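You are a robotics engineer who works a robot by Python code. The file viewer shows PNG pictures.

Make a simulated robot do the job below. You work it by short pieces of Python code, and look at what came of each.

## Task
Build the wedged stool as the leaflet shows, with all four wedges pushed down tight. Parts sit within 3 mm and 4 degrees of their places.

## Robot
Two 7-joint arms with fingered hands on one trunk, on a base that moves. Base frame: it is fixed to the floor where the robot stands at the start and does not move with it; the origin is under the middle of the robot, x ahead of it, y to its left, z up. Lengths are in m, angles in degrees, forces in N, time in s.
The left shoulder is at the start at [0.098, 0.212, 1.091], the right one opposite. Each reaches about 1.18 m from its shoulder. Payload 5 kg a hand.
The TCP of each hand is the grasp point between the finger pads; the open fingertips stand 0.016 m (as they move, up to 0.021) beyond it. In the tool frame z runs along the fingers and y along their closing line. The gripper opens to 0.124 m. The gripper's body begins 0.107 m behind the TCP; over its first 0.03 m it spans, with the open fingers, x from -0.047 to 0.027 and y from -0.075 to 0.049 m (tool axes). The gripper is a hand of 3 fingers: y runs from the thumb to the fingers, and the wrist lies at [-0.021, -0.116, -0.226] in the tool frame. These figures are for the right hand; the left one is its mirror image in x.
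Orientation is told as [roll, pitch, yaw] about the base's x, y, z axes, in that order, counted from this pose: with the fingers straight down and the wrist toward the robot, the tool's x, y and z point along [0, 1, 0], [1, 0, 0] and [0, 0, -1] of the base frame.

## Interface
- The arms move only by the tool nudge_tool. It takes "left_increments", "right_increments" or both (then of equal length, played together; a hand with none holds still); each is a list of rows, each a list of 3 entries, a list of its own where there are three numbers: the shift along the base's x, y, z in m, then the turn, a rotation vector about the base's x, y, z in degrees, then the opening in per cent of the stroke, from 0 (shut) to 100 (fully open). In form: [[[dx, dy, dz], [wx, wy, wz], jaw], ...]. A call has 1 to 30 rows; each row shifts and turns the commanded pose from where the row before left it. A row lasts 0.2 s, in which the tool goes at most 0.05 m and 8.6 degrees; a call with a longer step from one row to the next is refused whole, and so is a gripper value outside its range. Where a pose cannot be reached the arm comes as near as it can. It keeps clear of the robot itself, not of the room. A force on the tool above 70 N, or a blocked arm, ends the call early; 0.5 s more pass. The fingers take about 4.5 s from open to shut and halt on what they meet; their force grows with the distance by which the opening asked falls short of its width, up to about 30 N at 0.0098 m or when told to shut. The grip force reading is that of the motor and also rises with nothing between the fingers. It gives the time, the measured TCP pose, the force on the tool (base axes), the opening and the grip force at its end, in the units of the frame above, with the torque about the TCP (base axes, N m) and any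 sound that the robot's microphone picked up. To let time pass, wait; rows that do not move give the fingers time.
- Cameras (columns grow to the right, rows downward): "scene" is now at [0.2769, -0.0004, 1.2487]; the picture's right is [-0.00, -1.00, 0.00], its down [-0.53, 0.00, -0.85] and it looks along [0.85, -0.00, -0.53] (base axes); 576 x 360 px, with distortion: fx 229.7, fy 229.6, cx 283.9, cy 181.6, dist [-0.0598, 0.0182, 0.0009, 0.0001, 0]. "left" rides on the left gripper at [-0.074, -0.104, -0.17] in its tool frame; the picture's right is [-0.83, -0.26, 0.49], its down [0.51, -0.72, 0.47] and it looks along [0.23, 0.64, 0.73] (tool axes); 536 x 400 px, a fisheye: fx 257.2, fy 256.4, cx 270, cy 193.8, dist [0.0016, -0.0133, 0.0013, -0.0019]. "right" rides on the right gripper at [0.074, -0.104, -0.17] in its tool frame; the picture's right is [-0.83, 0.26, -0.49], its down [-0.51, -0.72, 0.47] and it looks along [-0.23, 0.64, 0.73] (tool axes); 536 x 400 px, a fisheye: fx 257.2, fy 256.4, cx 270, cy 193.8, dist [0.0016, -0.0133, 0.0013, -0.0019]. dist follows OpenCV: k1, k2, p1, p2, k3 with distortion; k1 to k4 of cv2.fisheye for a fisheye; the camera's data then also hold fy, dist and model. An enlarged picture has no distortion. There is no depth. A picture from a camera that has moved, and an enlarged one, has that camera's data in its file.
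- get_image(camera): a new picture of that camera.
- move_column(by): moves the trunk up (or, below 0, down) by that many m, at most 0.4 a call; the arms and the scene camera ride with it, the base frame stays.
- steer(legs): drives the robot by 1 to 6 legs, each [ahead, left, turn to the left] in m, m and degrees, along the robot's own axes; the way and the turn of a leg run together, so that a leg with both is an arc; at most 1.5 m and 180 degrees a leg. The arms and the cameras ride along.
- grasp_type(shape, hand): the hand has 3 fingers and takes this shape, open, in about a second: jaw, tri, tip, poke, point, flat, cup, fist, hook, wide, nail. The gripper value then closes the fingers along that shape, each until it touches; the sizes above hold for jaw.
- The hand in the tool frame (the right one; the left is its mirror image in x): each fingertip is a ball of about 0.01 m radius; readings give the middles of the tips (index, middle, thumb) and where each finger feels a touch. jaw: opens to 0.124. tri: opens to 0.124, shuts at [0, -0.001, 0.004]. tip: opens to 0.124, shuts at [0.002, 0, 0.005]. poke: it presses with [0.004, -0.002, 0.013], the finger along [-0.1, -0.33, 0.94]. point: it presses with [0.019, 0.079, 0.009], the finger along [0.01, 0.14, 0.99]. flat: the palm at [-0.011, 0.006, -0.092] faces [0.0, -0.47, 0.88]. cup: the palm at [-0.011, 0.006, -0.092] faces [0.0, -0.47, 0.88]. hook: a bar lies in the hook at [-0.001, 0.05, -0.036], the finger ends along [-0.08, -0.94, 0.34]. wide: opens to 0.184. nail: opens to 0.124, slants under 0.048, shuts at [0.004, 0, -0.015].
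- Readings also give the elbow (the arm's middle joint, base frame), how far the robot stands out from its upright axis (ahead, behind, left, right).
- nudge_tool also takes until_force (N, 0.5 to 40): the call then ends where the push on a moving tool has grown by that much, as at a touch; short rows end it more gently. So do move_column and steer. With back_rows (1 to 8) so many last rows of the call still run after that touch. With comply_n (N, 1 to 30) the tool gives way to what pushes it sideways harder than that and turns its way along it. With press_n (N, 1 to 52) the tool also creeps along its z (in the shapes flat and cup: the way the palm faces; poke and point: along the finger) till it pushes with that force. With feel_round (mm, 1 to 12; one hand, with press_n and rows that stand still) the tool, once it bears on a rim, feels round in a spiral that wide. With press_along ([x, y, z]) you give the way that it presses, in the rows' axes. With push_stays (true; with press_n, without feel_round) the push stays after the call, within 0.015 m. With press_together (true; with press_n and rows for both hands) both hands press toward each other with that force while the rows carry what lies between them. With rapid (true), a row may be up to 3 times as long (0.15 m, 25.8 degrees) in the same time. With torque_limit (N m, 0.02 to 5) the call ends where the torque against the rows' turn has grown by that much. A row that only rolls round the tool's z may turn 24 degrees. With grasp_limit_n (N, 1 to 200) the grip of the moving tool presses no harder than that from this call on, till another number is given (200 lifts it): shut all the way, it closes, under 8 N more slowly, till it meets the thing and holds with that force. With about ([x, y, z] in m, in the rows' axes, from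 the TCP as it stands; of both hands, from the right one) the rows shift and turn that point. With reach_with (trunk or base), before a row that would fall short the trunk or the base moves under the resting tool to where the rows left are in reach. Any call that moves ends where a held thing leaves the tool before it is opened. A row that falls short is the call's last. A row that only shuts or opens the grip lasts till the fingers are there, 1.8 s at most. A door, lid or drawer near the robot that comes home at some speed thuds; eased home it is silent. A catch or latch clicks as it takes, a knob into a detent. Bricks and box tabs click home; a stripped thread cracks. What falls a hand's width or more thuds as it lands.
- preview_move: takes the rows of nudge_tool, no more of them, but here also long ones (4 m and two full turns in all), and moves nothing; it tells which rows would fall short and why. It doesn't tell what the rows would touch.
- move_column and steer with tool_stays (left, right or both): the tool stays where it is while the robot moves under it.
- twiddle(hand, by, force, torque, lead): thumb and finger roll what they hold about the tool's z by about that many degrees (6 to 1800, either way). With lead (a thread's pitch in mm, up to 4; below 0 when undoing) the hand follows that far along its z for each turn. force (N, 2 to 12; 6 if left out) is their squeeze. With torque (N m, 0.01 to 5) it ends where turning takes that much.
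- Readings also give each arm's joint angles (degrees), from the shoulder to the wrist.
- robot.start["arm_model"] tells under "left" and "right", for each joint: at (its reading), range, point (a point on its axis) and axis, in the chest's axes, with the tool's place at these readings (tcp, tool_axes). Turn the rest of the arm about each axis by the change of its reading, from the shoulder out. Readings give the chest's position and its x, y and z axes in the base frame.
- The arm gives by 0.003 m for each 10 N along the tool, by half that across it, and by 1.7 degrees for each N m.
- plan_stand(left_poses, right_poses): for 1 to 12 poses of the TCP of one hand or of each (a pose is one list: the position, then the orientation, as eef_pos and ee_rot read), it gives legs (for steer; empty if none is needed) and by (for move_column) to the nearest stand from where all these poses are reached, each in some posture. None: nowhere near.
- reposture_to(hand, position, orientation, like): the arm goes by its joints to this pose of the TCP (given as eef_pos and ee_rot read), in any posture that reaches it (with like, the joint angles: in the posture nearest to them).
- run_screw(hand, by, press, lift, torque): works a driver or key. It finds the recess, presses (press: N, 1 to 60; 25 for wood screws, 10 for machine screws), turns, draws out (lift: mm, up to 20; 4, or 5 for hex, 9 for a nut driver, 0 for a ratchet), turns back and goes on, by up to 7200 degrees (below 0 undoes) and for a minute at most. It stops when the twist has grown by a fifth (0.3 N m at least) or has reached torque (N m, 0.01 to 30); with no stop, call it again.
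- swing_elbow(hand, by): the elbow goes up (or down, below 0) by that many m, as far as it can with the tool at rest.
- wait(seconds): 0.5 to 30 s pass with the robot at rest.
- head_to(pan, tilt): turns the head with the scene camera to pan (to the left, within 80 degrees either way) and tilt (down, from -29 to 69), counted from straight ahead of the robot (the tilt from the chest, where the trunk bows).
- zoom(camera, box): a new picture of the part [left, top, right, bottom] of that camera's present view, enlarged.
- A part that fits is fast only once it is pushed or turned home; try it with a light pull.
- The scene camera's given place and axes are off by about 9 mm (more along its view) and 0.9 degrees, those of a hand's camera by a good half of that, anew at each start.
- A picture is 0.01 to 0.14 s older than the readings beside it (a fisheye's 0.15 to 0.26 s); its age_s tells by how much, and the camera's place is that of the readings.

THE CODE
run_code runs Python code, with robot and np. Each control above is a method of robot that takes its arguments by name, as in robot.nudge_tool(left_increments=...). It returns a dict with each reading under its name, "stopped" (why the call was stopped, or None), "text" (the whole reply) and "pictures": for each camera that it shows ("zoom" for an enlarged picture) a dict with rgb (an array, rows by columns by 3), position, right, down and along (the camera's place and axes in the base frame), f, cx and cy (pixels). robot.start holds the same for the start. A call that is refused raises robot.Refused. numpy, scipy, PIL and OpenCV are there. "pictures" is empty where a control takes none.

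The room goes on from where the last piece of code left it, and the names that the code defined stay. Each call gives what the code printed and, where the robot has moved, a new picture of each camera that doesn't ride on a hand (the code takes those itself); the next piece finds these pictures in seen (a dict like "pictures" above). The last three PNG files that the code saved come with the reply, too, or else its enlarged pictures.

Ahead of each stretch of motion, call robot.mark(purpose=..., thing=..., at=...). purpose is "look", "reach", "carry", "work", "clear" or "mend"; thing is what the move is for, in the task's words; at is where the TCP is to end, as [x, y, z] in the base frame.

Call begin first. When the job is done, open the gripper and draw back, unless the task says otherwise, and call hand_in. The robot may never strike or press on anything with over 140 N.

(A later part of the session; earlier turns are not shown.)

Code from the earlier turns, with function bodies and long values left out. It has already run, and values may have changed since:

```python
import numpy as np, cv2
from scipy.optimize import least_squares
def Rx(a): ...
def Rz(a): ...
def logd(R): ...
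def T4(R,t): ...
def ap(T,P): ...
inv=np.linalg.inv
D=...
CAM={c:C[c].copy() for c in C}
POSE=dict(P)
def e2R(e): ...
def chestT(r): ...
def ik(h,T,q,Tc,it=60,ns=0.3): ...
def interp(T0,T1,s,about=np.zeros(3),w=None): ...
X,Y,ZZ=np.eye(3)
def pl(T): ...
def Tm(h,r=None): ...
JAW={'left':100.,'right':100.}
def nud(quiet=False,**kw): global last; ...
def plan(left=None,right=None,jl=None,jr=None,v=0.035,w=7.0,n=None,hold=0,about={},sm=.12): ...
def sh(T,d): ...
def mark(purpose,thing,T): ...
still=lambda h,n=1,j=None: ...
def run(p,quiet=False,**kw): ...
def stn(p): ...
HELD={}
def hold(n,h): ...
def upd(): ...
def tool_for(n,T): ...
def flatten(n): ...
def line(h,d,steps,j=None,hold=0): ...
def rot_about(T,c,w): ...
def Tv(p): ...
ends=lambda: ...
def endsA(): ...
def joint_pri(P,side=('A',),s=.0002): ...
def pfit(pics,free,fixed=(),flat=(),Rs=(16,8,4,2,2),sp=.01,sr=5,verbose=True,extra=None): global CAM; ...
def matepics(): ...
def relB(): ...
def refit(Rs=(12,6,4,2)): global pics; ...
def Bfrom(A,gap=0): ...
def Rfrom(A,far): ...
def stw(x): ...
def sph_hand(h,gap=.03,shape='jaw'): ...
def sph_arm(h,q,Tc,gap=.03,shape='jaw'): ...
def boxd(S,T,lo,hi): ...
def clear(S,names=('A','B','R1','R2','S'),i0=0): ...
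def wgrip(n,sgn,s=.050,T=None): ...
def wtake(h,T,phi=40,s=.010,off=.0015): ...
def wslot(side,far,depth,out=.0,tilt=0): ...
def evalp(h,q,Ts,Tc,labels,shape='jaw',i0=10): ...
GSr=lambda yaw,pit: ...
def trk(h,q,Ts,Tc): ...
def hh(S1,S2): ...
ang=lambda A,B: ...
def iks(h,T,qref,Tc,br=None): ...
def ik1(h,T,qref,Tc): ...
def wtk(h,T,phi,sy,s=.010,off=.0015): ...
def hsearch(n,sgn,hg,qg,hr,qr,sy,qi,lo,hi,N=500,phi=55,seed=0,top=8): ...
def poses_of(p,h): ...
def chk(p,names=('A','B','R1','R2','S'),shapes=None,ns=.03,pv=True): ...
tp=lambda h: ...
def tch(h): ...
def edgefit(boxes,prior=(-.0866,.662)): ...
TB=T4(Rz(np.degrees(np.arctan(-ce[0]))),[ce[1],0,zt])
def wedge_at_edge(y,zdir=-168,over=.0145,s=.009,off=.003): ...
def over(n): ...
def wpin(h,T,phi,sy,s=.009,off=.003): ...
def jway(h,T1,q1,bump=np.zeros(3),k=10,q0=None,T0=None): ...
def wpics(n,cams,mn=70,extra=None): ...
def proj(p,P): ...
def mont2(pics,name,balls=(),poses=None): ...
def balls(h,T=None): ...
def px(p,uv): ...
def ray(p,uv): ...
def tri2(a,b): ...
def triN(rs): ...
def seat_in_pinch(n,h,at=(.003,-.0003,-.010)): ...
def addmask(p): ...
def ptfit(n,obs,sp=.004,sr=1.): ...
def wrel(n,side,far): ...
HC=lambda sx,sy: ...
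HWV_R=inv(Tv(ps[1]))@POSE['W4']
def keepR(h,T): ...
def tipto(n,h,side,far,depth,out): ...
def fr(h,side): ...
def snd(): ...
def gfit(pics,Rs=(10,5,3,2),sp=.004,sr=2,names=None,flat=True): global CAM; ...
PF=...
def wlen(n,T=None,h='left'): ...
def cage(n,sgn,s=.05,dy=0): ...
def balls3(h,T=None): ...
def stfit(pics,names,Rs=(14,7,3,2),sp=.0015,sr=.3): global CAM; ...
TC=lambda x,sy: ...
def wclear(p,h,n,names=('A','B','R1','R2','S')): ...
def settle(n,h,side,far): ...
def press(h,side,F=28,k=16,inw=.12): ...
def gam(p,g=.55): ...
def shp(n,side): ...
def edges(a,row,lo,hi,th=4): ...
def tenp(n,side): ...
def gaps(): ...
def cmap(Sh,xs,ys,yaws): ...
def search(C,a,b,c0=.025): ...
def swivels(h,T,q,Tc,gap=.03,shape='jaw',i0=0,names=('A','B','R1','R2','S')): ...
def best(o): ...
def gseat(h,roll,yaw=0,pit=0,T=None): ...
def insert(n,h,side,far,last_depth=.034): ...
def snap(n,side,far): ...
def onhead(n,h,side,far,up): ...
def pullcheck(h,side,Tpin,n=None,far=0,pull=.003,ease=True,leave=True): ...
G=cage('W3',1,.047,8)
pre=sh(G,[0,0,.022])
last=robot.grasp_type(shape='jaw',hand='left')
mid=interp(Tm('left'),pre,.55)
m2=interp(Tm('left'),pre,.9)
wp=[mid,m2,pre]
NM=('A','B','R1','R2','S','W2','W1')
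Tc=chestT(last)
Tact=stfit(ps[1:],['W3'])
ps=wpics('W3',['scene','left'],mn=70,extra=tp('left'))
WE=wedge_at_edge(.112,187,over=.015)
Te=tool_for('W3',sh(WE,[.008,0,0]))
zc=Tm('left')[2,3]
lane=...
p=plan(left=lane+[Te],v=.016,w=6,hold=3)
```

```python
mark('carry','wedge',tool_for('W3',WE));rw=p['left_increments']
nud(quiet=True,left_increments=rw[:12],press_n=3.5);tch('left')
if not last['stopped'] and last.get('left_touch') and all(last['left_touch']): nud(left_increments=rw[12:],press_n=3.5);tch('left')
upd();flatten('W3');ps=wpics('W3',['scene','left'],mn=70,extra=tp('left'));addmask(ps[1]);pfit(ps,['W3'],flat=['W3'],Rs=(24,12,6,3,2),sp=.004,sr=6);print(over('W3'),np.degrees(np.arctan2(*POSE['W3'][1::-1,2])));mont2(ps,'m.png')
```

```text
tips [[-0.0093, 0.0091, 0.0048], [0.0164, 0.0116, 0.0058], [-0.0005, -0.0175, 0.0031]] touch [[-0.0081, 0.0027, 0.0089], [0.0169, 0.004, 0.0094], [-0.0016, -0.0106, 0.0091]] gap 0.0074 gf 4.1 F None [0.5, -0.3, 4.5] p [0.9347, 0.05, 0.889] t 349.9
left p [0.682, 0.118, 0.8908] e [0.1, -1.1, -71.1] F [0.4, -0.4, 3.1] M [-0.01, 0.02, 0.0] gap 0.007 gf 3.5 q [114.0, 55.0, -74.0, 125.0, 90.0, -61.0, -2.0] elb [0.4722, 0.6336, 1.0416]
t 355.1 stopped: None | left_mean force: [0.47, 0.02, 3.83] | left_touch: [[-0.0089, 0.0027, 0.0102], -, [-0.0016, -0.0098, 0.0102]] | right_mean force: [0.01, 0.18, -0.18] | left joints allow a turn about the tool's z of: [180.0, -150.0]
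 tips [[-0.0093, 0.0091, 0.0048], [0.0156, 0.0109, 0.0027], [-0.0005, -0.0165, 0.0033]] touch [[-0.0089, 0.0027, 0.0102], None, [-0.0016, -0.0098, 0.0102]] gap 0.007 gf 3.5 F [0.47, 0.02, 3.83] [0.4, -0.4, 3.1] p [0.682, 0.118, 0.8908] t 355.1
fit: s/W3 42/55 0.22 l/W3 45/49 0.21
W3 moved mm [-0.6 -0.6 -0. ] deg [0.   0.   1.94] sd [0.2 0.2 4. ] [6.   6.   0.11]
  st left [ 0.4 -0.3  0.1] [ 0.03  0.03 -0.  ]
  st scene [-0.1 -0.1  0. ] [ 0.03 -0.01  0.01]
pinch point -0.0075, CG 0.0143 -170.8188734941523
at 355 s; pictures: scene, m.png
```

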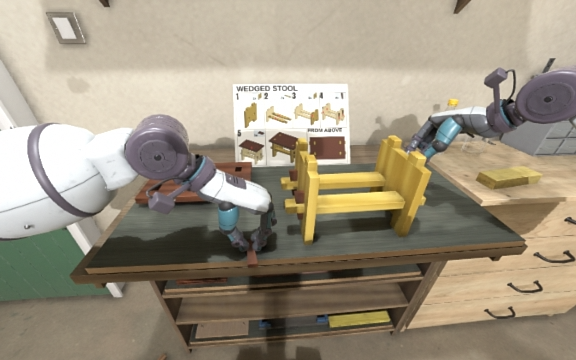

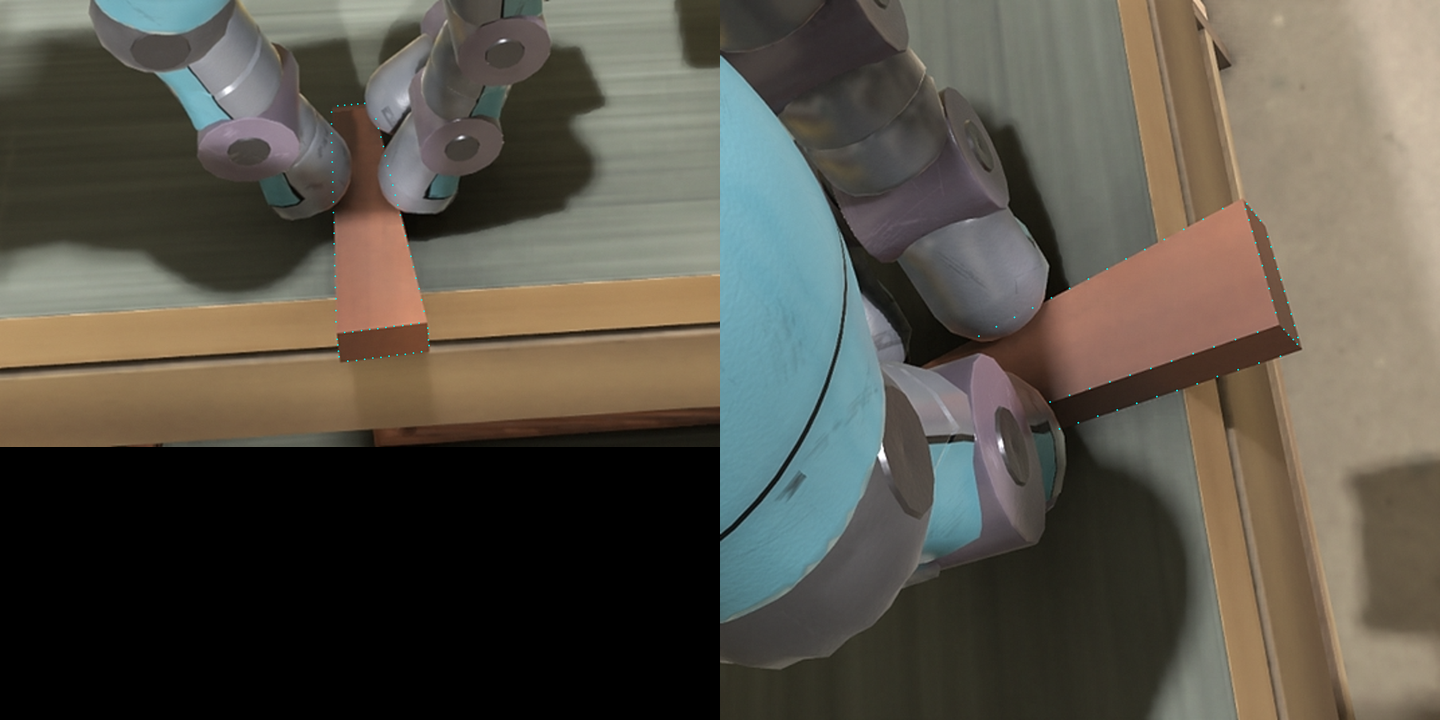

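```python
hold('W3','left');nud(quiet=True,left_increments=line('left',-TB[:3,0],[.003]*3,hold=3));tch('left');upd();flatten('W3');HELD.pop('W3')
ps=wpics('W3',['scene','left'],mn=70,extra=tp('left'));addmask(ps[1]);pfit(ps,['W3'],flat=['W3'],Rs=(12,6,3,2),sp=.003,sr=3);print(over('W3'))
G=wpin('right',POSE['W3'],55,1);pre=G@PF['right']@T4(np.eye(3),[0,0,-.032])@inv(PF['right']);pre2=G@PF['right']@T4(np.eye(3),[0,0,-.065])@inv(PF['right'])
Tc=chestT(last);NM=('A','B','R1','R2','W3','W4');cand=[]
for o in swivels('right',pre2,[68,39,-70,119,77,43,-45],Tc,shape='tip')[::3]:
    if o[3][5]<10 or o[2]<8: continue
    print('--',o);p=plan(right=jway('right',pre2,np.array(o[3],float),[-.11,-.13,.0])+[pre],jr=15,hold=4,w=7.5,v=.035);t=chk(p,names=NM);cand.append((o[3],p))
```

```text
tips [[-0.0093, 0.0091, 0.0048], [0.0161, 0.0106, 0.0048], [-0.0006, -0.0163, 0.0031]] touch [[-0.0078, 0.0028, 0.0104], [0.0168, 0.0036, 0.0104], [-0.0024, -0.0114, 0.0109]] gap 0.0072 gf 4.1 F [0.74, 0.31, 4.17] [0.6, -1.3, 4.7] p [0.6742, 0.1169, 0.8903] t 356.4
fit: s/W3 40/55 0.14 l/W3 45/49 0.12
W3 moved mm [-0.4  0.3  0. ] deg [ 0.   -0.   -1.48] sd [0.2 0.2 3. ] [3.   3.   0.11]
  st left [ 0.5 -0.3  0.1] [ 0.03  0.03 -0.  ]
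  st scene [-0.1 -0.2  0. ] [ 0.03 -0.01  0.01]
pinch point -0.0159, CG 0.0061
-- ((0.097, 'tab', 12), 0.64, 13, [14, 13, -19, 131, -13, 27, 36])
right clear (0.012, 'W3', 10, 28) err 0.306 margin 0 q [ 101.   42. -121.  129.   86.   88.  -45.] gap 0.019
hands (0.037, 1, 0, 28) rows 33
33 rows; preview: right hand would fall short: row 5, 6, 7, 8, 9, 10, 11, 12, 13, 14, 15, 16, 17 (row 5: joint 4 at its end (1 is at the shoulder); short by 0.025 m and 8.0 degrees; another posture of the arm reaches the last pose; with reach_with the robot looks for a place from which the rows are in reach)
right fingertips at the last pose, as now bent (base frame): [[0.615, 0.085, 0.894], [0.578, 0.037, 0.862], [0.612, 0.09, 0.855]]
-- ((0.097, 'tab', 12), 0.65, 13, [16, 19, -24, 131, 4, 26, 21])
right clear (0.014, 'R2', 0, 4) err 0.668 margin 0 q [ 170.  147. -147.  144.  164.  -12. -141.] gap 0.019
hands (0.193, 3, 0, 19) rows 34
34 rows; preview: right hand would fall short: row 5, 6, 7, 8, 9, 10, 11, 12, 13, 14, 15, 16, 17 (row 5: joint 4 at its end (1 is at the shoulder); short by 0.024 m and 7.0 degrees; another posture of the arm reaches the last pose; with reach_with the robot looks for a place from which the rows are in reach)
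right fingertips at the last pose, as now bent (base frame): [[0.615, 0.086, 0.894], [0.578, 0.037, 0.862], [0.612, 0.09, 0.856]]
-- ((0.097, 'tab', 12), 0.67, 13, [22, 28, -31, 131, 28, 30, -2])
right clear (0.012, 'W3', 10, 27) err 0.507 margin 0 q [  15.    4.  -17.  129.  149.  -28. -128.] gap 0.019
hands (0.037, 1, 0, 27) rows 32
32 rows; preview: right hand would fall short: row 5, 6, 7, 8, 9, 10, 11, 12, 13, 14, 15, 16 (row 5: joint 4 at its end (1 is at the shoulder); short by 0.013 m and 4.0 degrees; another posture of the arm reaches the last pose; with reach_with the robot looks for a place from which the rows are in reach)
right fingertips at the last pose, as now bent (base frame): [[0.615, 0.085, 0.894], [0.578, 0.037, 0.862], [0.612, 0.09, 0.856]]
-- ((0.097, 'tab', 12), 0.7, 13, [31, 38, -44, 131, 49, 38, -21])
right clear (0.014, 'R2', 0, 4) err 0.668 margin 0 q [ 170.  147. -147.  144.  164.  -12. -141.] gap 0.019
hands (0.18, 2, 0, 14) rows 29
29 rows; preview: right hand would fall short: row 10, 11, 12, 13, 16, 17, 18, 19, 20, 21, 22, 23, 24, 25 (row 10: joint 4 at its end (1 is at the shoulder); short by 0.007 m and 2.0 degrees; another posture of the arm reaches the last pose; with reach_with the robot looks for a place from which the rows are in reach)
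right fingertips at the last pose, as now bent (base frame): [[0.615, 0.086, 0.894], [0.578, 0.037, 0.861], [0.612, 0.09, 0.855]]
-- ((0.097, 'tab', 12), 0.75, 13, [47, 47, -63, 131, 64, 52, -34])
right clear (0.015, 'R2', 0, 4) err 0.668 margin 0 q [ 170.  147. -147.  144.  164.  -12. -141.] gap 0.019
hands (0.213, 3, 0, 12) rows 26
26 rows; preview: right hand would fall short: row 10, 11, 12, 14, 15, 16, 17, 18, 19, 20, 21, 22 (row 10: joint 4 at its end (1 is at the shoulder); short by 0.011 m and 2.0 degrees; another posture of the arm reaches the last pose; with reach_with the robot looks for a place from which the rows are in reach)
right fingertips at the last pose, as now bent (base frame): [[0.615, 0.085, 0.894], [0.578, 0.037, 0.861], [0.612, 0.09, 0.855]]
-- ((0.097, 'tab', 12), 0.79, 13, [61, 50, -78, 131, 70, 61, -39])
right clear (0.012, 'W3', 10, 20) err 0.039 margin 0 q [ 80.  47. -97. 129.  79.  71. -43.] gap 0.019
hands (0.037, 1, 0, 20) rows 25
25 rows; preview: right hand would fall short: row 10, 11, 12, 14 (row 10: joint 4 at its end (1 is at the shoulder); short by 0.012 m and 2.0 degrees; another posture of the arm reaches the last pose; with reach_with the robot looks for a place from which the rows are in reach)
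right fingertips at the last pose, as now bent (base frame): [[0.615, 0.085, 0.894], [0.578, 0.037, 0.862], [0.612, 0.09, 0.856]]
-- ((0.097, 'tab', 12), 0.86, 13, [82, 50, -102, 131, 77, 75, -43])
right clear (0.012, 'W3', 10, 19) err 0.035 margin 0 q [ 100.   42. -120.  129.   86.   88.  -45.] gap 0.019
hands (0.037, 1, 0, 19) rows 24
24 rows; preview: right hand would fall short: row 10, 11, 12, 13 (row 10: joint 4 at its end (1 is at the shoulder); short by 0.029 m and 5.0 degrees; another posture of the arm reaches the last pose; with reach_with the robot looks for a place from which the rows are in reach)
right fingertips at the last pose, as now bent (base frame): [[0.615, 0.085, 0.894], [0.578, 0.037, 0.862], [0.612, 0.09, 0.856]]
-- ((0.097, 'tab', 12), 0.93, 13, [102, 44, -125, 131, 84, 91, -46])
right clear (0.012, 'W3', 10, 19) err 0.328 margin 0 q [ 103.   41. -123.  129.   87.   90.  -45.] gap 0.019
hands (0.037, 1, 0, 19) rows 24
24 rows; preview: right hand would fall short: row 10, 11, 12, 13, 14, 15 (row 10: joint 4 at its end (1 is at the shoulder); short by 0.028 m and 5.0 degrees; another posture of the arm reaches the last pose; with reach_with the robot looks for a place from which the rows are in reach)
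right fingertips at the last pose, as now bent (base frame): [[0.615, 0.085, 0.894], [0.578, 0.037, 0.862], [0.612, 0.09, 0.856]]
at 356 s; pictures: scene, 1105_zoom.png, 1107_zoom.png
```

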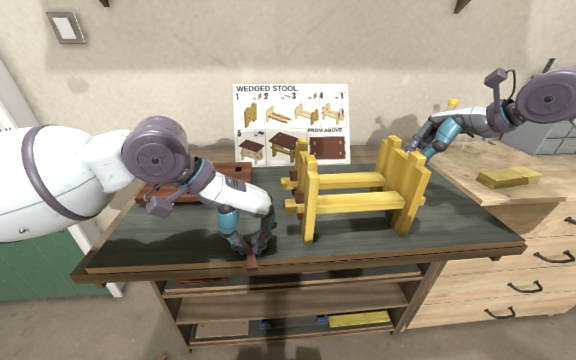

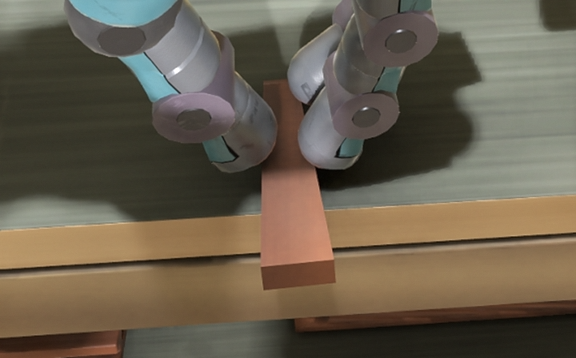

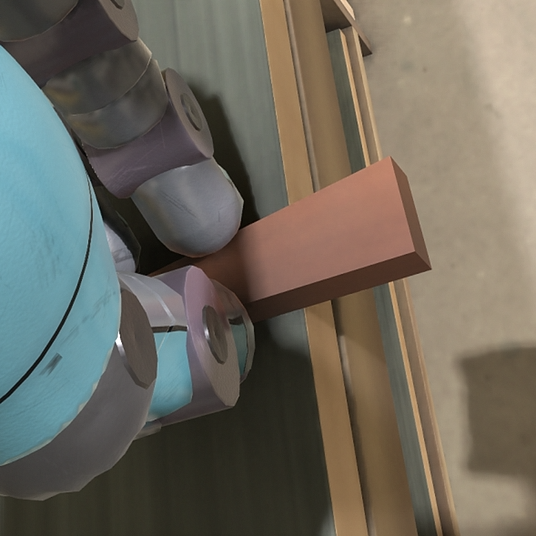

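```python
T1=T4(pre2[:3,:3],[.665,-.27,.905]);cand=[]
for o in swivels('right',T1,[80,75,-80,115,60,70,10],Tc,shape='tip')[::3]:
    if o[3][5]<10 or o[2]<8 or o[1]<.85: continue
    print('--',o);p=plan(right=jway('right',T1,np.array(o[3],float),[0,-.04,.02])+[T4(pre2[:3,:3],[.605,-.12,.875]),pre2,pre],jr=15,hold=4,w=7.5,v=.04);t=chk(p,names=NM);cand.append((o[3],p))
```

```text
-- ((0.047, 'tab', 12), 0.85, 25, [11, 58, 0, 119, 42, 51, 26])
right clear (0.013, 'R2', 0, 10) err 0.668 margin 0 q [ 170.  147. -147.  144.  164.  -12. -141.] gap 0.019
hands (0.32, 4, 0, 29) rows 38
38 rows; preview: every row is in reach
right fingertips at the last pose, as now bent (base frame): [[0.615, 0.085, 0.895], [0.578, 0.037, 0.862], [0.612, 0.09, 0.856]]
-- ((0.047, 'tab', 12), 0.95, 25, [17, 74, -17, 119, 58, 64, 13])
right clear (0.02, 'R2', 0, 9) err 0.668 margin 0 q [ 170.  147. -147.  144.  164.  -12. -141.] gap 0.019
hands (0.319, 4, 0, 24) rows 33
33 rows; preview: every row is in reach
right fingertips at the last pose, as now bent (base frame): [[0.615, 0.085, 0.894], [0.578, 0.037, 0.862], [0.612, 0.09, 0.856]]
-- ((0.047, 'tab', 12), 1.0, 25, [37, 82, -43, 119, 65, 72, 8])
right clear (0.024, 'W4', 10, 0) err 0.668 margin 0 q [ 170.  147. -147.  144.  164.  -12. -141.] gap 0.019
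hands (0.319, 4, 0, 21) rows 30
30 rows; preview: every row is in reach
right fingertips at the last pose, as now bent (base frame): [[0.615, 0.085, 0.894], [0.578, 0.037, 0.861], [0.612, 0.09, 0.855]]
-- ((0.047, 'tab', 12), 1.02, 25, [53, 83, -60, 119, 66, 75, 7])
right clear (0.012, 'W3', 10, 24) err 0.000 margin 12 q [  86.   46. -103.  129.   81.   76.  -44.] gap 0.019
hands (0.037, 1, 0, 24) rows 29
29 rows; preview: every row is in reach
right fingertips at the last pose, as now bent (base frame): [[0.615, 0.085, 0.894], [0.578, 0.037, 0.862], [0.612, 0.09, 0.856]]
-- ((0.047, 'tab', 12), 1.03, 25, [78, 84, -86, 119, 68, 77, 6])
right clear (0.012, 'W3', 10, 24) err 0.000 margin 12 q [  84.   47. -102.  129.   80.   75.  -43.] gap 0.019
hands (0.037, 1, 0, 24) rows 29
29 rows; preview: every row is in reach
right fingertips at the last pose, as now bent (base frame): [[0.615, 0.085, 0.894], [0.578, 0.037, 0.862], [0.612, 0.09, 0.855]]
-- ((0.047, 'tab', 12), 1.05, 25, [102, 84, -113, 119, 70, 80, 5])
right clear (0.012, 'W3', 10, 24) err 0.000 margin 12 q [  85.   47. -103.  129.   80.   75.  -44.] gap 0.019
hands (0.037, 1, 0, 24) rows 29
29 rows; preview: every row is in reach
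right fingertips at the last pose, as now bent (base frame): [[0.615, 0.086, 0.894], [0.578, 0.037, 0.862], [0.612, 0.09, 0.856]]
-- ((0.047, 'tab', 12), 1.07, 8, [126, 82, -139, 119, 72, 84, 4])
right clear (0.012, 'W3', 10, 24) err 0.000 margin 12 q [  86.   46. -104.  129.   81.   76.  -44.] gap 0.019
hands (0.037, 1, 0, 24) rows 29
29 rows; preview: every row is in reach
right fingertips at the last pose, as now bent (base frame): [[0.615, 0.085, 0.894], [0.578, 0.037, 0.862], [0.612, 0.09, 0.856]]
at 356 s; pictures: scene
```

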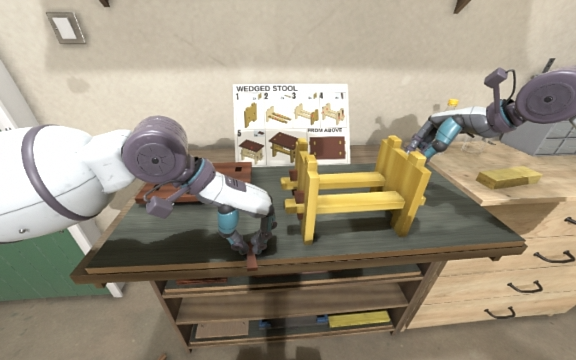

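```python
p=cand[5][1];rw=p['right_increments'];chk({'right_increments':rw[:20]},names=NM,pv=False);mark('reach','wedge',G);QT1=np.array(cand[5][0],float)
nud(right_increments=rw[:13])
if last['right_joint angles'][5]>30 and not last['stopped']:
    nud(right_increments=rw[13:]);tch('right')
ps=wpics('W3',['scene','right','left'],mn=60,extra=tp('right')[[0,2]]);mont2(ps,'m.png',balls('right',Tv(ps[1])))
```

```text
right clear (0.024, 'W4', 10, 0) err 0.000 margin 13 q [  88.   65. -108.  131.   73.   79.  -28.] gap 0.019
hands (0.133, 2, 0, 19) rows 20
right p [0.6795, -0.2813, 0.919] e [84.6, -77.4, -42.6] F [-0.4, 0.3, 0.1] M [0.02, -0.01, -0.02] gap 0.0174 gf 0.0 q [119.0, 88.0, -124.0, 122.0, 72.0, 69.0, 8.0] elb [0.2141, -0.6404, 1.0658]
t 360.1 stopped: None | left_touch: [[-0.0078, 0.003, 0.0098], [0.0162, 0.0043, 0.0099], [-0.0008, -0.0114, 0.0097]] | right joints allow a turn about the tool's z of: [90.0, -230.0]
right p [0.6089, 0.0824, 0.8738] e [118.2, -77.7, -75.1] F [-0.3, 0.5, -0.7] M [-0.02, -0.03, -0.02] gap 0.0174 gf 0.1 q [96.0, 44.0, -116.0, 129.0, 84.0, 84.0, -45.0] elb [0.4899, -0.4725, 0.8985]
t 363.5 stopped: None | left_mean force: [0.35, -0.29, 4.65] | left_touch: [[-0.0088, 0.0026, 0.0096], [0.0165, 0.0034, 0.01], [-0.0013, -0.0105, 0.0096]] | right_mean force: [0.1, -0.09, -0.09] | right joints allow a turn about the tool's z of: [90.0, -110.0]
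 tips [[0.0022, 0.0196, 0.0063], [-0.0134, -0.0055, -0.0566], [-0.0002, -0.0207, 0.0028]] touch None gap 0.0174 gf 0.1 F [0.1, -0.09, -0.09] [-0.3, 0.5, -0.7] p [0.6089, 0.0824, 0.8738] t 363.5
at 364 s; pictures: scene, m.png
```

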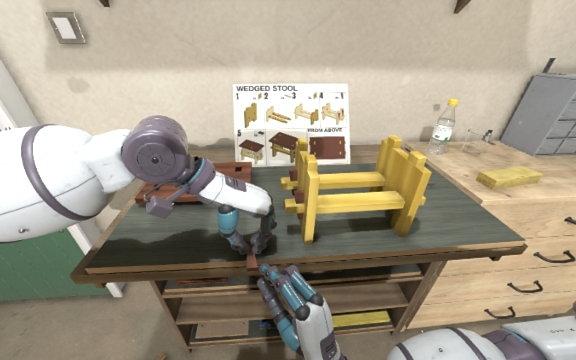

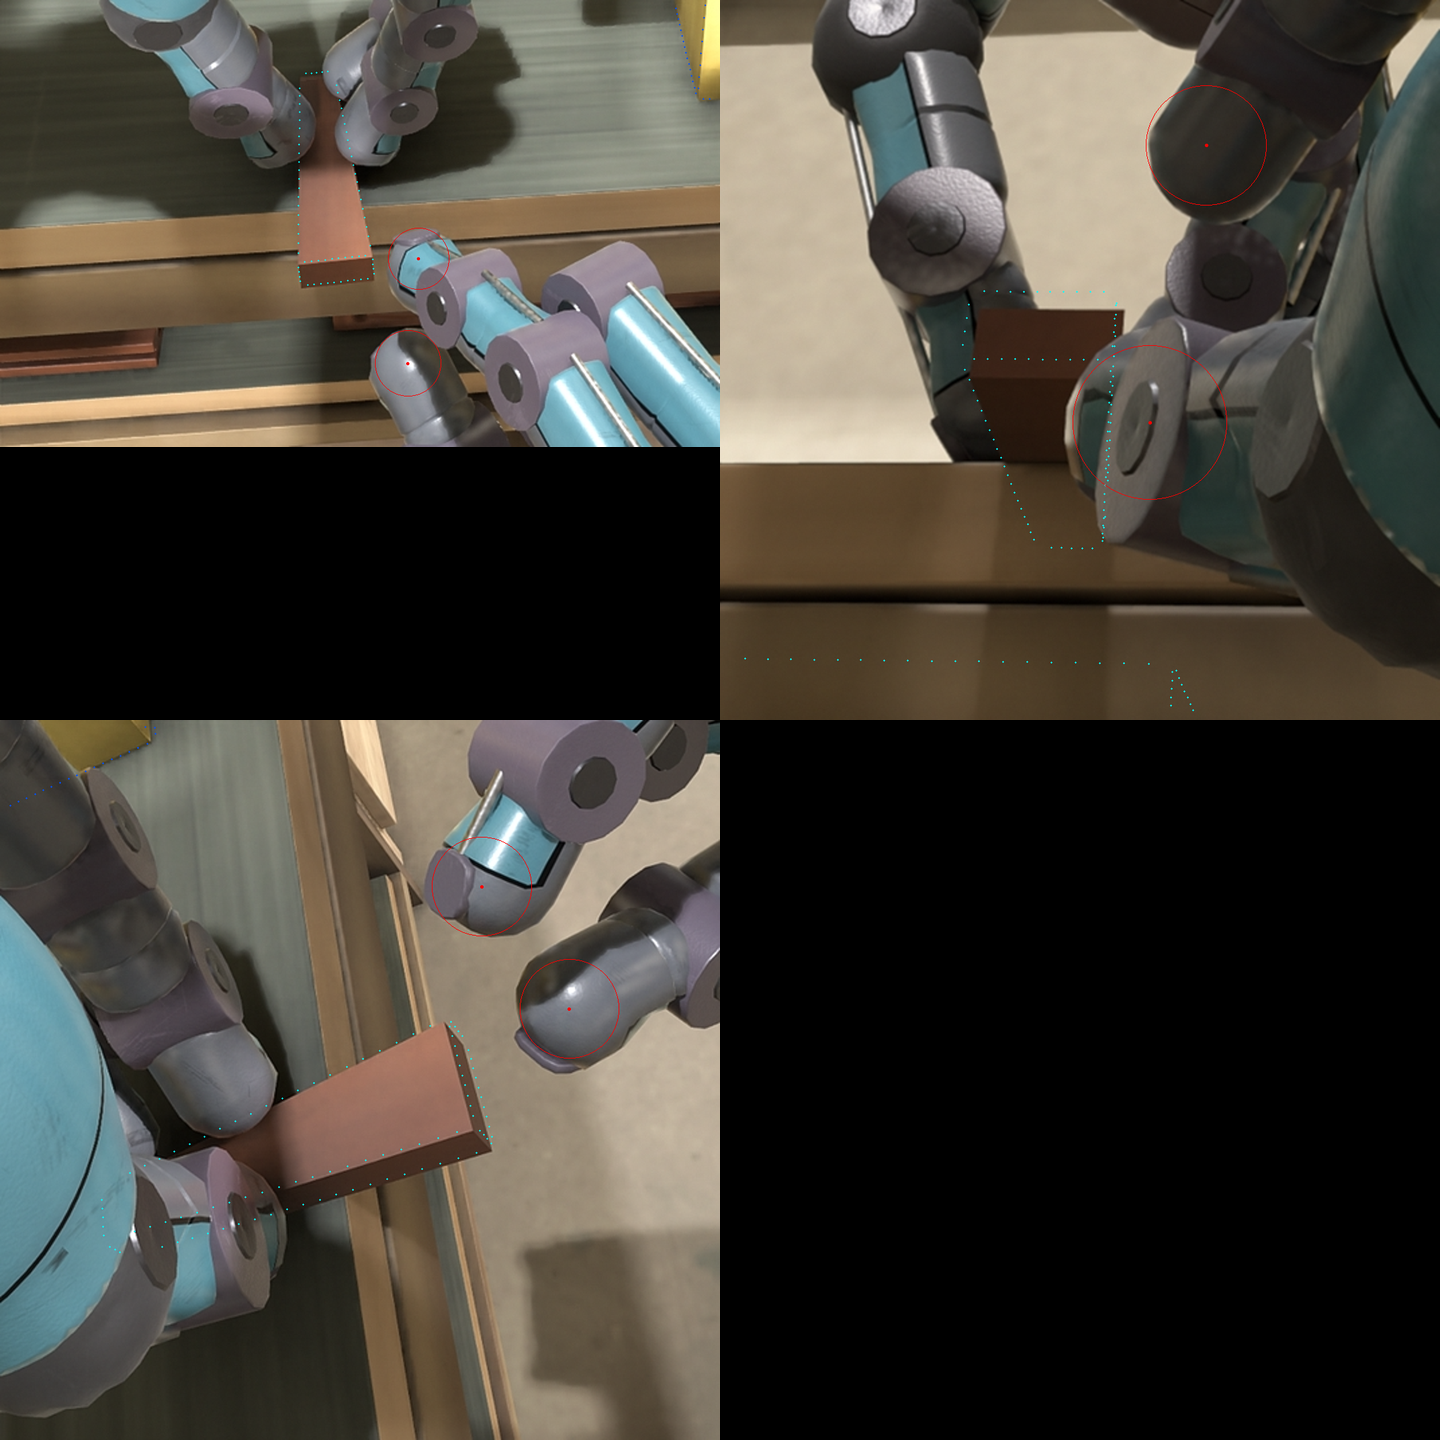

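```python
def regist(p,obs):
    global CAM
    s=stn(p)
    def f(x): C=dict(CAM);C[s]=x;return np.r_[np.concatenate([proj(p,p['cam'],np.array([P]),C)[0]-px(p,uv) for P,uv in obs]),x[:3]/.001,x[3:]/np.radians(.3)]
    CAM=dict(CAM);CAM[s]=least_squares(f,np.zeros(6),x_scale='jac').x
w3=lambda l:ap(POSE['W3'],l)
regist(ps[0],[(w3(HC(-1,1)),[298,265]),(w3(HC(1,1)),[372,257]),(w3(HC(-1,-1)),[301,289])])
regist(ps[1],[(w3(HC(-1,1)),[258,309]),(w3(HC(1,1)),[404,310]),(w3(HC(-1,-1)),[251,377])])
regist(ps[2],[(w3(HC(-1,1)),[472,412]),(w3(HC(1,1)),[445,303]),(w3(HC(-1,-1)),[492,431])])
ix=triN([ray(ps[1],[493,156]),ray(ps[2],[492,161])]);th=triN([ray(ps[0],[405,366]),ray(ps[2],[571,292])]);print(ap(inv(POSE['W3']),[ix,th]).round(4),ap(inv(POSE['W3']),tp('right')[[0,2]]).round(4),ap(inv(POSE['W3']),[b[0] for b in balls('right',Tv(ps[1]))]).round(4))
```

```text
[[ 0.0231  0.0192  0.0163]
 [ 0.0171 -0.0194  0.0176]] [[ 0.0239  0.0189  0.0175]
 [ 0.0193 -0.0213  0.0201]] [[ 0.0216  0.0209  0.0157]
 [ 0.0169 -0.0193  0.0181]]
at 364 s; pictures: none, as the robot has not moved
```

```python
d=w3([.003,0,-.009])-(ix+th)/2;p=plan(right=sh(Tm('right'),d),n=5,hold=4);chk(p,names=('A',),pv=False);run(p,quiet=True);tch('right')
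ps=wpics('W3',['scene','right','left'],mn=50,extra=tp('right')[[0,2]]);mont2(ps,'m.png',[(ix+d,.0085),(th+d,.0095)])
```

```text
right clear (0.048, 'tab', 12, 4) err 0.000 margin 15 q [  94.   42. -111.  126.   86.   82.  -44.] gap 0.019
hands (0.014, 0, 0, 4) rows 9
 tips [[0.0022, 0.0196, 0.0063], [-0.0134, -0.0055, -0.0566], [-0.0002, -0.0207, 0.0028]] touch None gap 0.0174 gf 0.0 F [0.08, 0.31, 0.23] [-0.7, -0.1, 0.3] p [0.6338, 0.1043, 0.8749] t 365.6
at 366 s; pictures: scene, m.png
```

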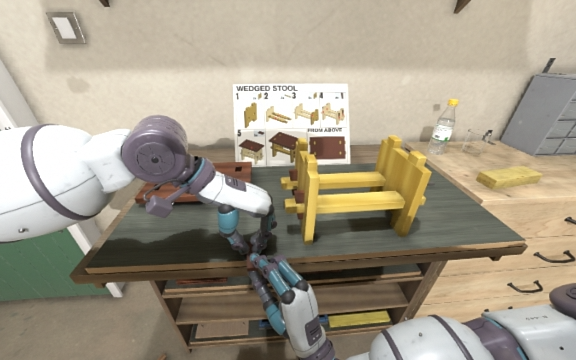

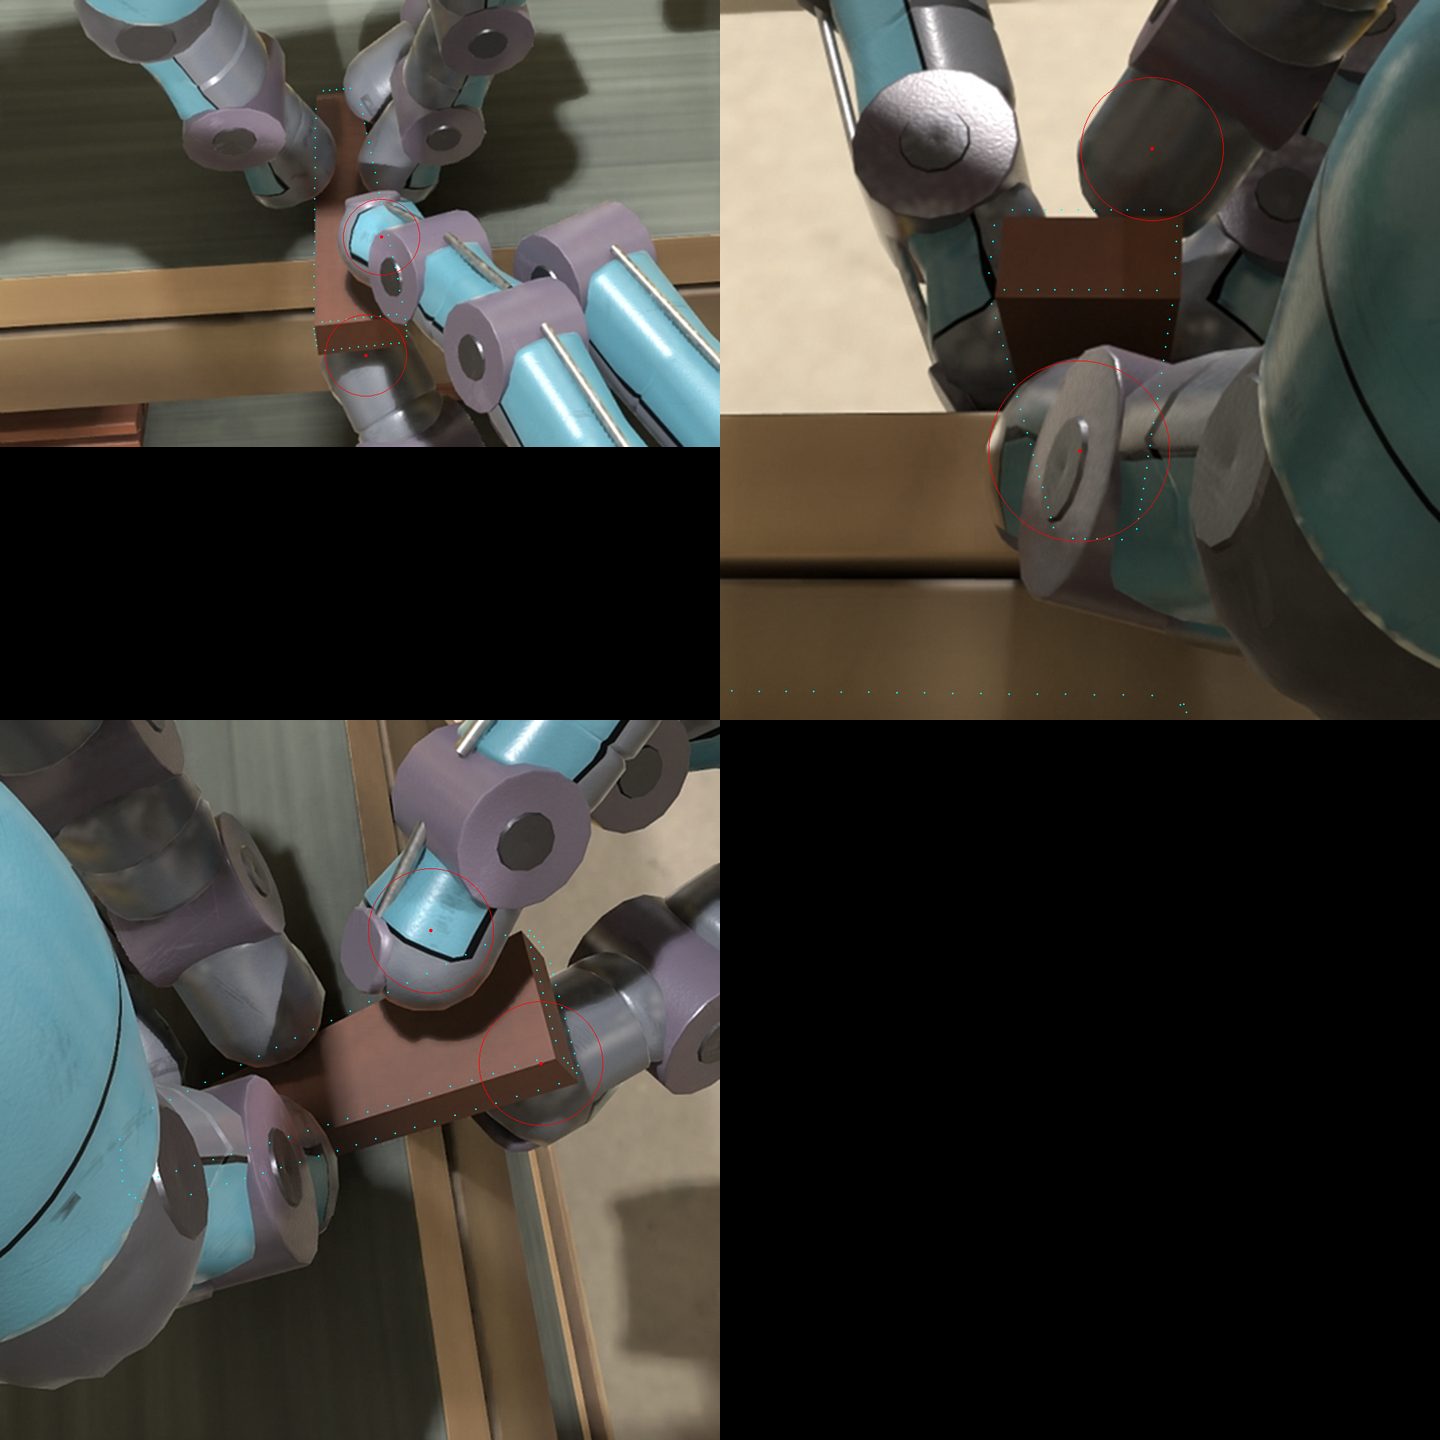

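```python
nud(quiet=True,right_increments=still('right',2,0),grasp_limit_n=15);tch('right');tch('left')
if last.get('right_touch') and last['right_touch'][0] and last['right_touch'][2]:
    mark('clear','wedge',sh(Tm('left'),[0,.015,.05]))
    nud(quiet=True,left_increments=line('left',ZZ,[.0015],22)+still('left',1,22)+line('left',ZZ,[.006,.014],22)+line('left',[.1,.5,1],[.02,.014],22,hold=3));tch('right')
ps=wpics('W3',['scene','right','left'],mn=50,extra=tp('right')[[0,2]]);addmask(ps[2]);pfit([ps[0],ps[2]],['W3'],Rs=(14,8,4,2),sp=.002,sr=3);mont2(ps,'m.png')
```

```text
tips [[0.0041, 0.0109, 0.0061], [-0.0134, -0.0047, -0.0668], [-0.0003, -0.0129, 0.0035]] touch [[0.0014, 0.0048, 0.0046], None, [0.001, -0.0057, 0.0041]] gap 0.0037 gf 14.6 F [0.64, 0.4, 1.06] [1.4, 0.4, 0.5] p [0.6343, 0.1044, 0.8752] t 367.3
 tips [[-0.0088, 0.0074, 0.0048], [0.0154, 0.0104, 0.0039], [-0.0008, -0.016, 0.0029]] touch [[-0.0079, 0.0027, 0.01], [0.0168, 0.0047, 0.0108], [-0.001, -0.0105, 0.0098]] gap 0.006 gf 3.7 F [0.43, 0.04, 5.41] [0.5, -0.6, 6.4] p [0.674, 0.1169, 0.8907] t 367.3
 tips [[0.0041, 0.0099, 0.0061], [-0.013, -0.0035, -0.0707], [0.0003, -0.0144, 0.0025]] touch [[0.0025, 0.0041, 0.0047], None, [0.0028, -0.0059, 0.0047]] gap 0.0026 gf 14.9 F [0.0, 0.24, 0.66] [-0.1, 0.8, 0.8] p [0.6339, 0.1041, 0.8754] t 369.3
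fit: s/W3 40/55 0.37 l/W3 46/68 0.19
W3 moved mm [-0.4 -0.  -1.4] deg [-0.15  0.33  0.48] sd [0.3 0.2 0.4] [0.34 0.3  0.12]
  st left [ 0.4 -0.1 -0. ] [0.02 0.04 0.01]
  st scene [-0.  -0.1  0.1] [ 0.02 -0.01 -0.  ]
at 369 s; pictures: scene, m.png
```

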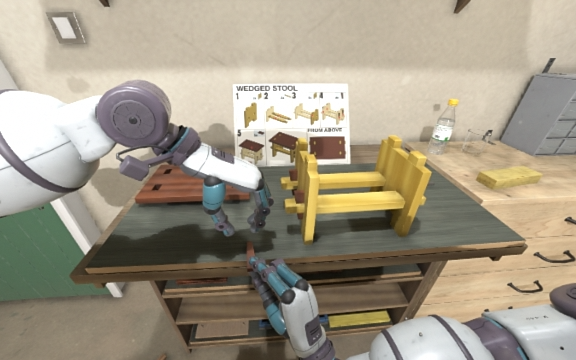

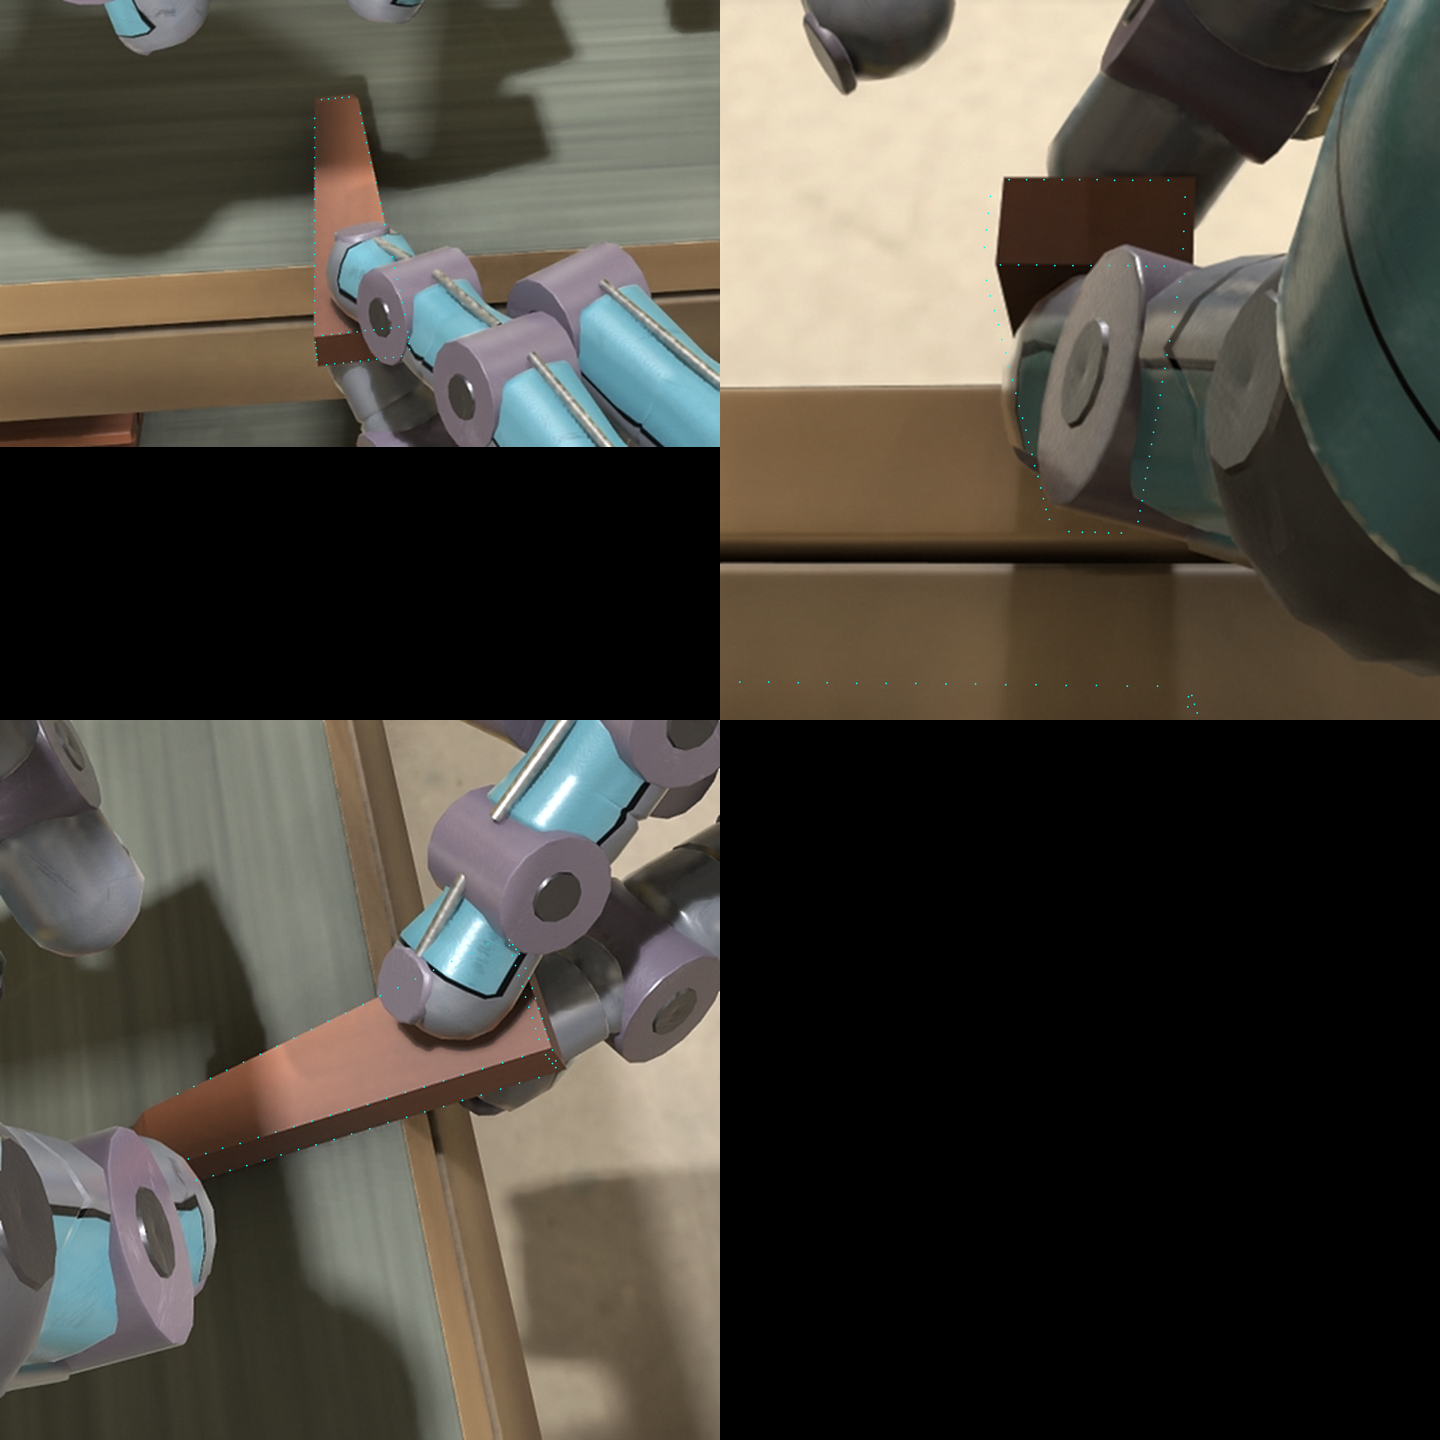

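```python
q=ps[1];regist(q,[(w3(HC(-1,1)),[284,177]),(w3(HC(1,1)),[476,177]),(w3(HC(-1,-1)),[276,263])]);HELD['W3']=('right',inv(Tv(q))@POSE['W3']);print(ap(inv(POSE['W3']),[b[0] for b in balls('right',Tv(q))]).round(4),logd(HELD['W3'][1][:3,:3]@HWV_R[:3,:3].T).round(1))
def GLs(T=None,out=0.,roll=18):
    T=POSE['S'] if T is None else T;R=Rz(-90)@Rz(4.5)@Rx(-roll)@e2R([0,0,0]);ti=R@[-.0085,.047,.005];tt=R@[0,-.048,.0035]
    return T@T4(R,[D['SL']+out+.5*((.0085-ti[0])+(.0095-tt[0])),0,-.5*(ti[2]+tt[2])])
print(np.round(pl(GLs()),3),ap(inv(POSE['S'])@GLs(),[[-.0085,.047,.005],[.016,.047,.005],[0,-.048,.0035]]).round(4))
Ti=tool_for('W3',wslot('B',0,-.011,.009));R0_=Tm('right')[:3,:3];T1=T4(R0_,[.655,-.31,.925]);Tc=chestT(last)
w1=[T4(R0_,[.625,.095,.895]),T4(R0_,[.60,.0,.90]),T4(R0_,[.61,-.16,.90]),T1];q1=trk('right',np.array(last['right_joint angles']),w1,Tc)[0]
q1=ik('right',T1,[115,88,-120,120,72,72,8],Tc,30,0)[0];qi=ik('right',Ti,[120,85,-80,118,88,-55,58],Tc,30,0)[0];print(q1.round(),qi.round())
Lw=sh(GLs(out=.02),[0,0,.04]);lm=interp(Tm('left'),Lw,.4);lm[2,3]=.98
p=plan(right=w1+jway('right',Ti,qi,[.02,-.05,.02],q0=q1,T0=T1),left=[lm,Lw],jl=60,hold=4,w=7.5,v=.035);print(wclear(p,'right','W3'));t=chk(p,names=('A','B','R1','R2','S','W4'))
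```

```text
[[-0.0002  0.0124 -0.011 ]
 [-0.0004 -0.0124 -0.0097]] [-0.1 -2.  -0.5]
[  0.912   0.465   0.894 -18.      0.      9.505] [[ 0.1587 -0.0476  0.0006]
 [ 0.1819 -0.0458 -0.007 ]
 [ 0.1598  0.0478 -0.0006]]
[ 113.   89. -122.  119.   68.   79.   11.] [126.  81. -75. 120.  90. -56.  60.]
(0.004, 'R2', 4, 25)
left clear (0.025, 'S', 5, 23) err 0.000 margin 19 q [115.  70. -70.  95.  79. -60.  41.] gap 0.074
right clear (0.007, 'B', 10, 27) err 0.000 margin 10 q [126.  81. -75. 120.  90. -56.  60.] gap 0.000
hands (0.044, 0, 0, 0) rows 32
32 rows; preview: every row is in reach
left fingertips at the last pose, as now bent (base frame): [[0.934, 0.478, 0.931], [0.93, 0.501, 0.924], [0.886, 0.48, 0.93]]
right fingertips at the last pose, as now bent (base frame): [[0.776, -0.244, 1.028], [0.758, -0.3, 1.081], [0.751, -0.246, 1.028]]
at 369 s; pictures: scene
```

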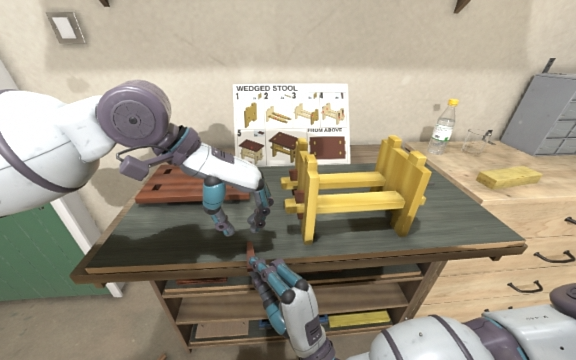

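```python
Ti=tool_for('W3',wslot('B',0,-.013,.010));mark('carry','wedge',tool_for('W3',wslot('B',0,.03,.002)))
p=plan(right=w1+jway('right',Ti,qi,[.02,-.05,.03],q0=q1,T0=T1),left=[lm,Lw],jl=60,hold=4,w=7.5,v=.035)
k=17;nud(**{a:b[:k] for a,b in p.items()});tch('right')
p=plan(right=jway('right',Ti,qi,[.01,-.035,.025],k=8),left=[Lw],jl=60,hold=4,w=7.5,v=.035);print(wclear(p,'right','W3'));t=chk(p,names=('A','B','R1','R2','S','W4'))
```

```text
left p [0.8193, 0.3495, 0.9643] e [-11.5, -3.6, -21.5] F [0.1, 0.5, 0.8] M [0.02, -0.02, 0.02] gap 0.0737 gf 0.0 q [117.0, 71.0, -70.0, 110.0, 89.0, -61.0, 22.0] elb [0.3678, 0.6976, 1.076]
right p [0.6974, -0.3319, 0.9745] e [59.8, -66.6, -19.3] F [0.6, -0.6, -0.3] M [0.01, -0.02, 0.02] gap 0.0026 gf 15.4 q [118.0, 99.0, -110.0, 124.0, 73.0, 46.0, 24.0] elb [0.1328, -0.641, 1.087]
t 373.2 stopped: None | right_touch: [[0.0032, 0.0038, 0.005], -, [0.0024, -0.0063, 0.0044]] | left joints allow a turn about the tool's z of: [180.0, -170.0] | right joints allow a turn about the tool's z of: [70.0, -270.0]
 tips [[0.0041, 0.0099, 0.0061], [-0.013, -0.0035, -0.0707], [0.0011, -0.0136, 0.0043]] touch [[0.0032, 0.0038, 0.005], None, [0.0024, -0.0063, 0.0044]] gap 0.0026 gf 15.4 F None [0.6, -0.6, -0.3] p [0.6974, -0.3319, 0.9745] t 373.2
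(0.008, 'B', 2, 11)
left clear (0.025, 'S', 5, 7) err 0.000 margin 34 q [116.  70. -71.  95.  79. -60.  41.] gap 0.074
right clear (0.008, 'B', 10, 11) err 0.000 margin 17 q [146.  81. -96. 120.  92. -52.  59.] gap 0.000
hands (0.653, 0, 0, 0) rows 16
16 rows; preview: every row is in reach
left fingertips at the last pose, as now bent (base frame): [[0.958, 0.482, 0.93], [0.954, 0.505, 0.922], [0.863, 0.475, 0.929]]
right fingertips at the last pose, as now bent (base frame): [[0.775, -0.244, 1.028], [0.757, -0.3, 1.082], [0.751, -0.245, 1.029]]
at 373 s; pictures: scene
```

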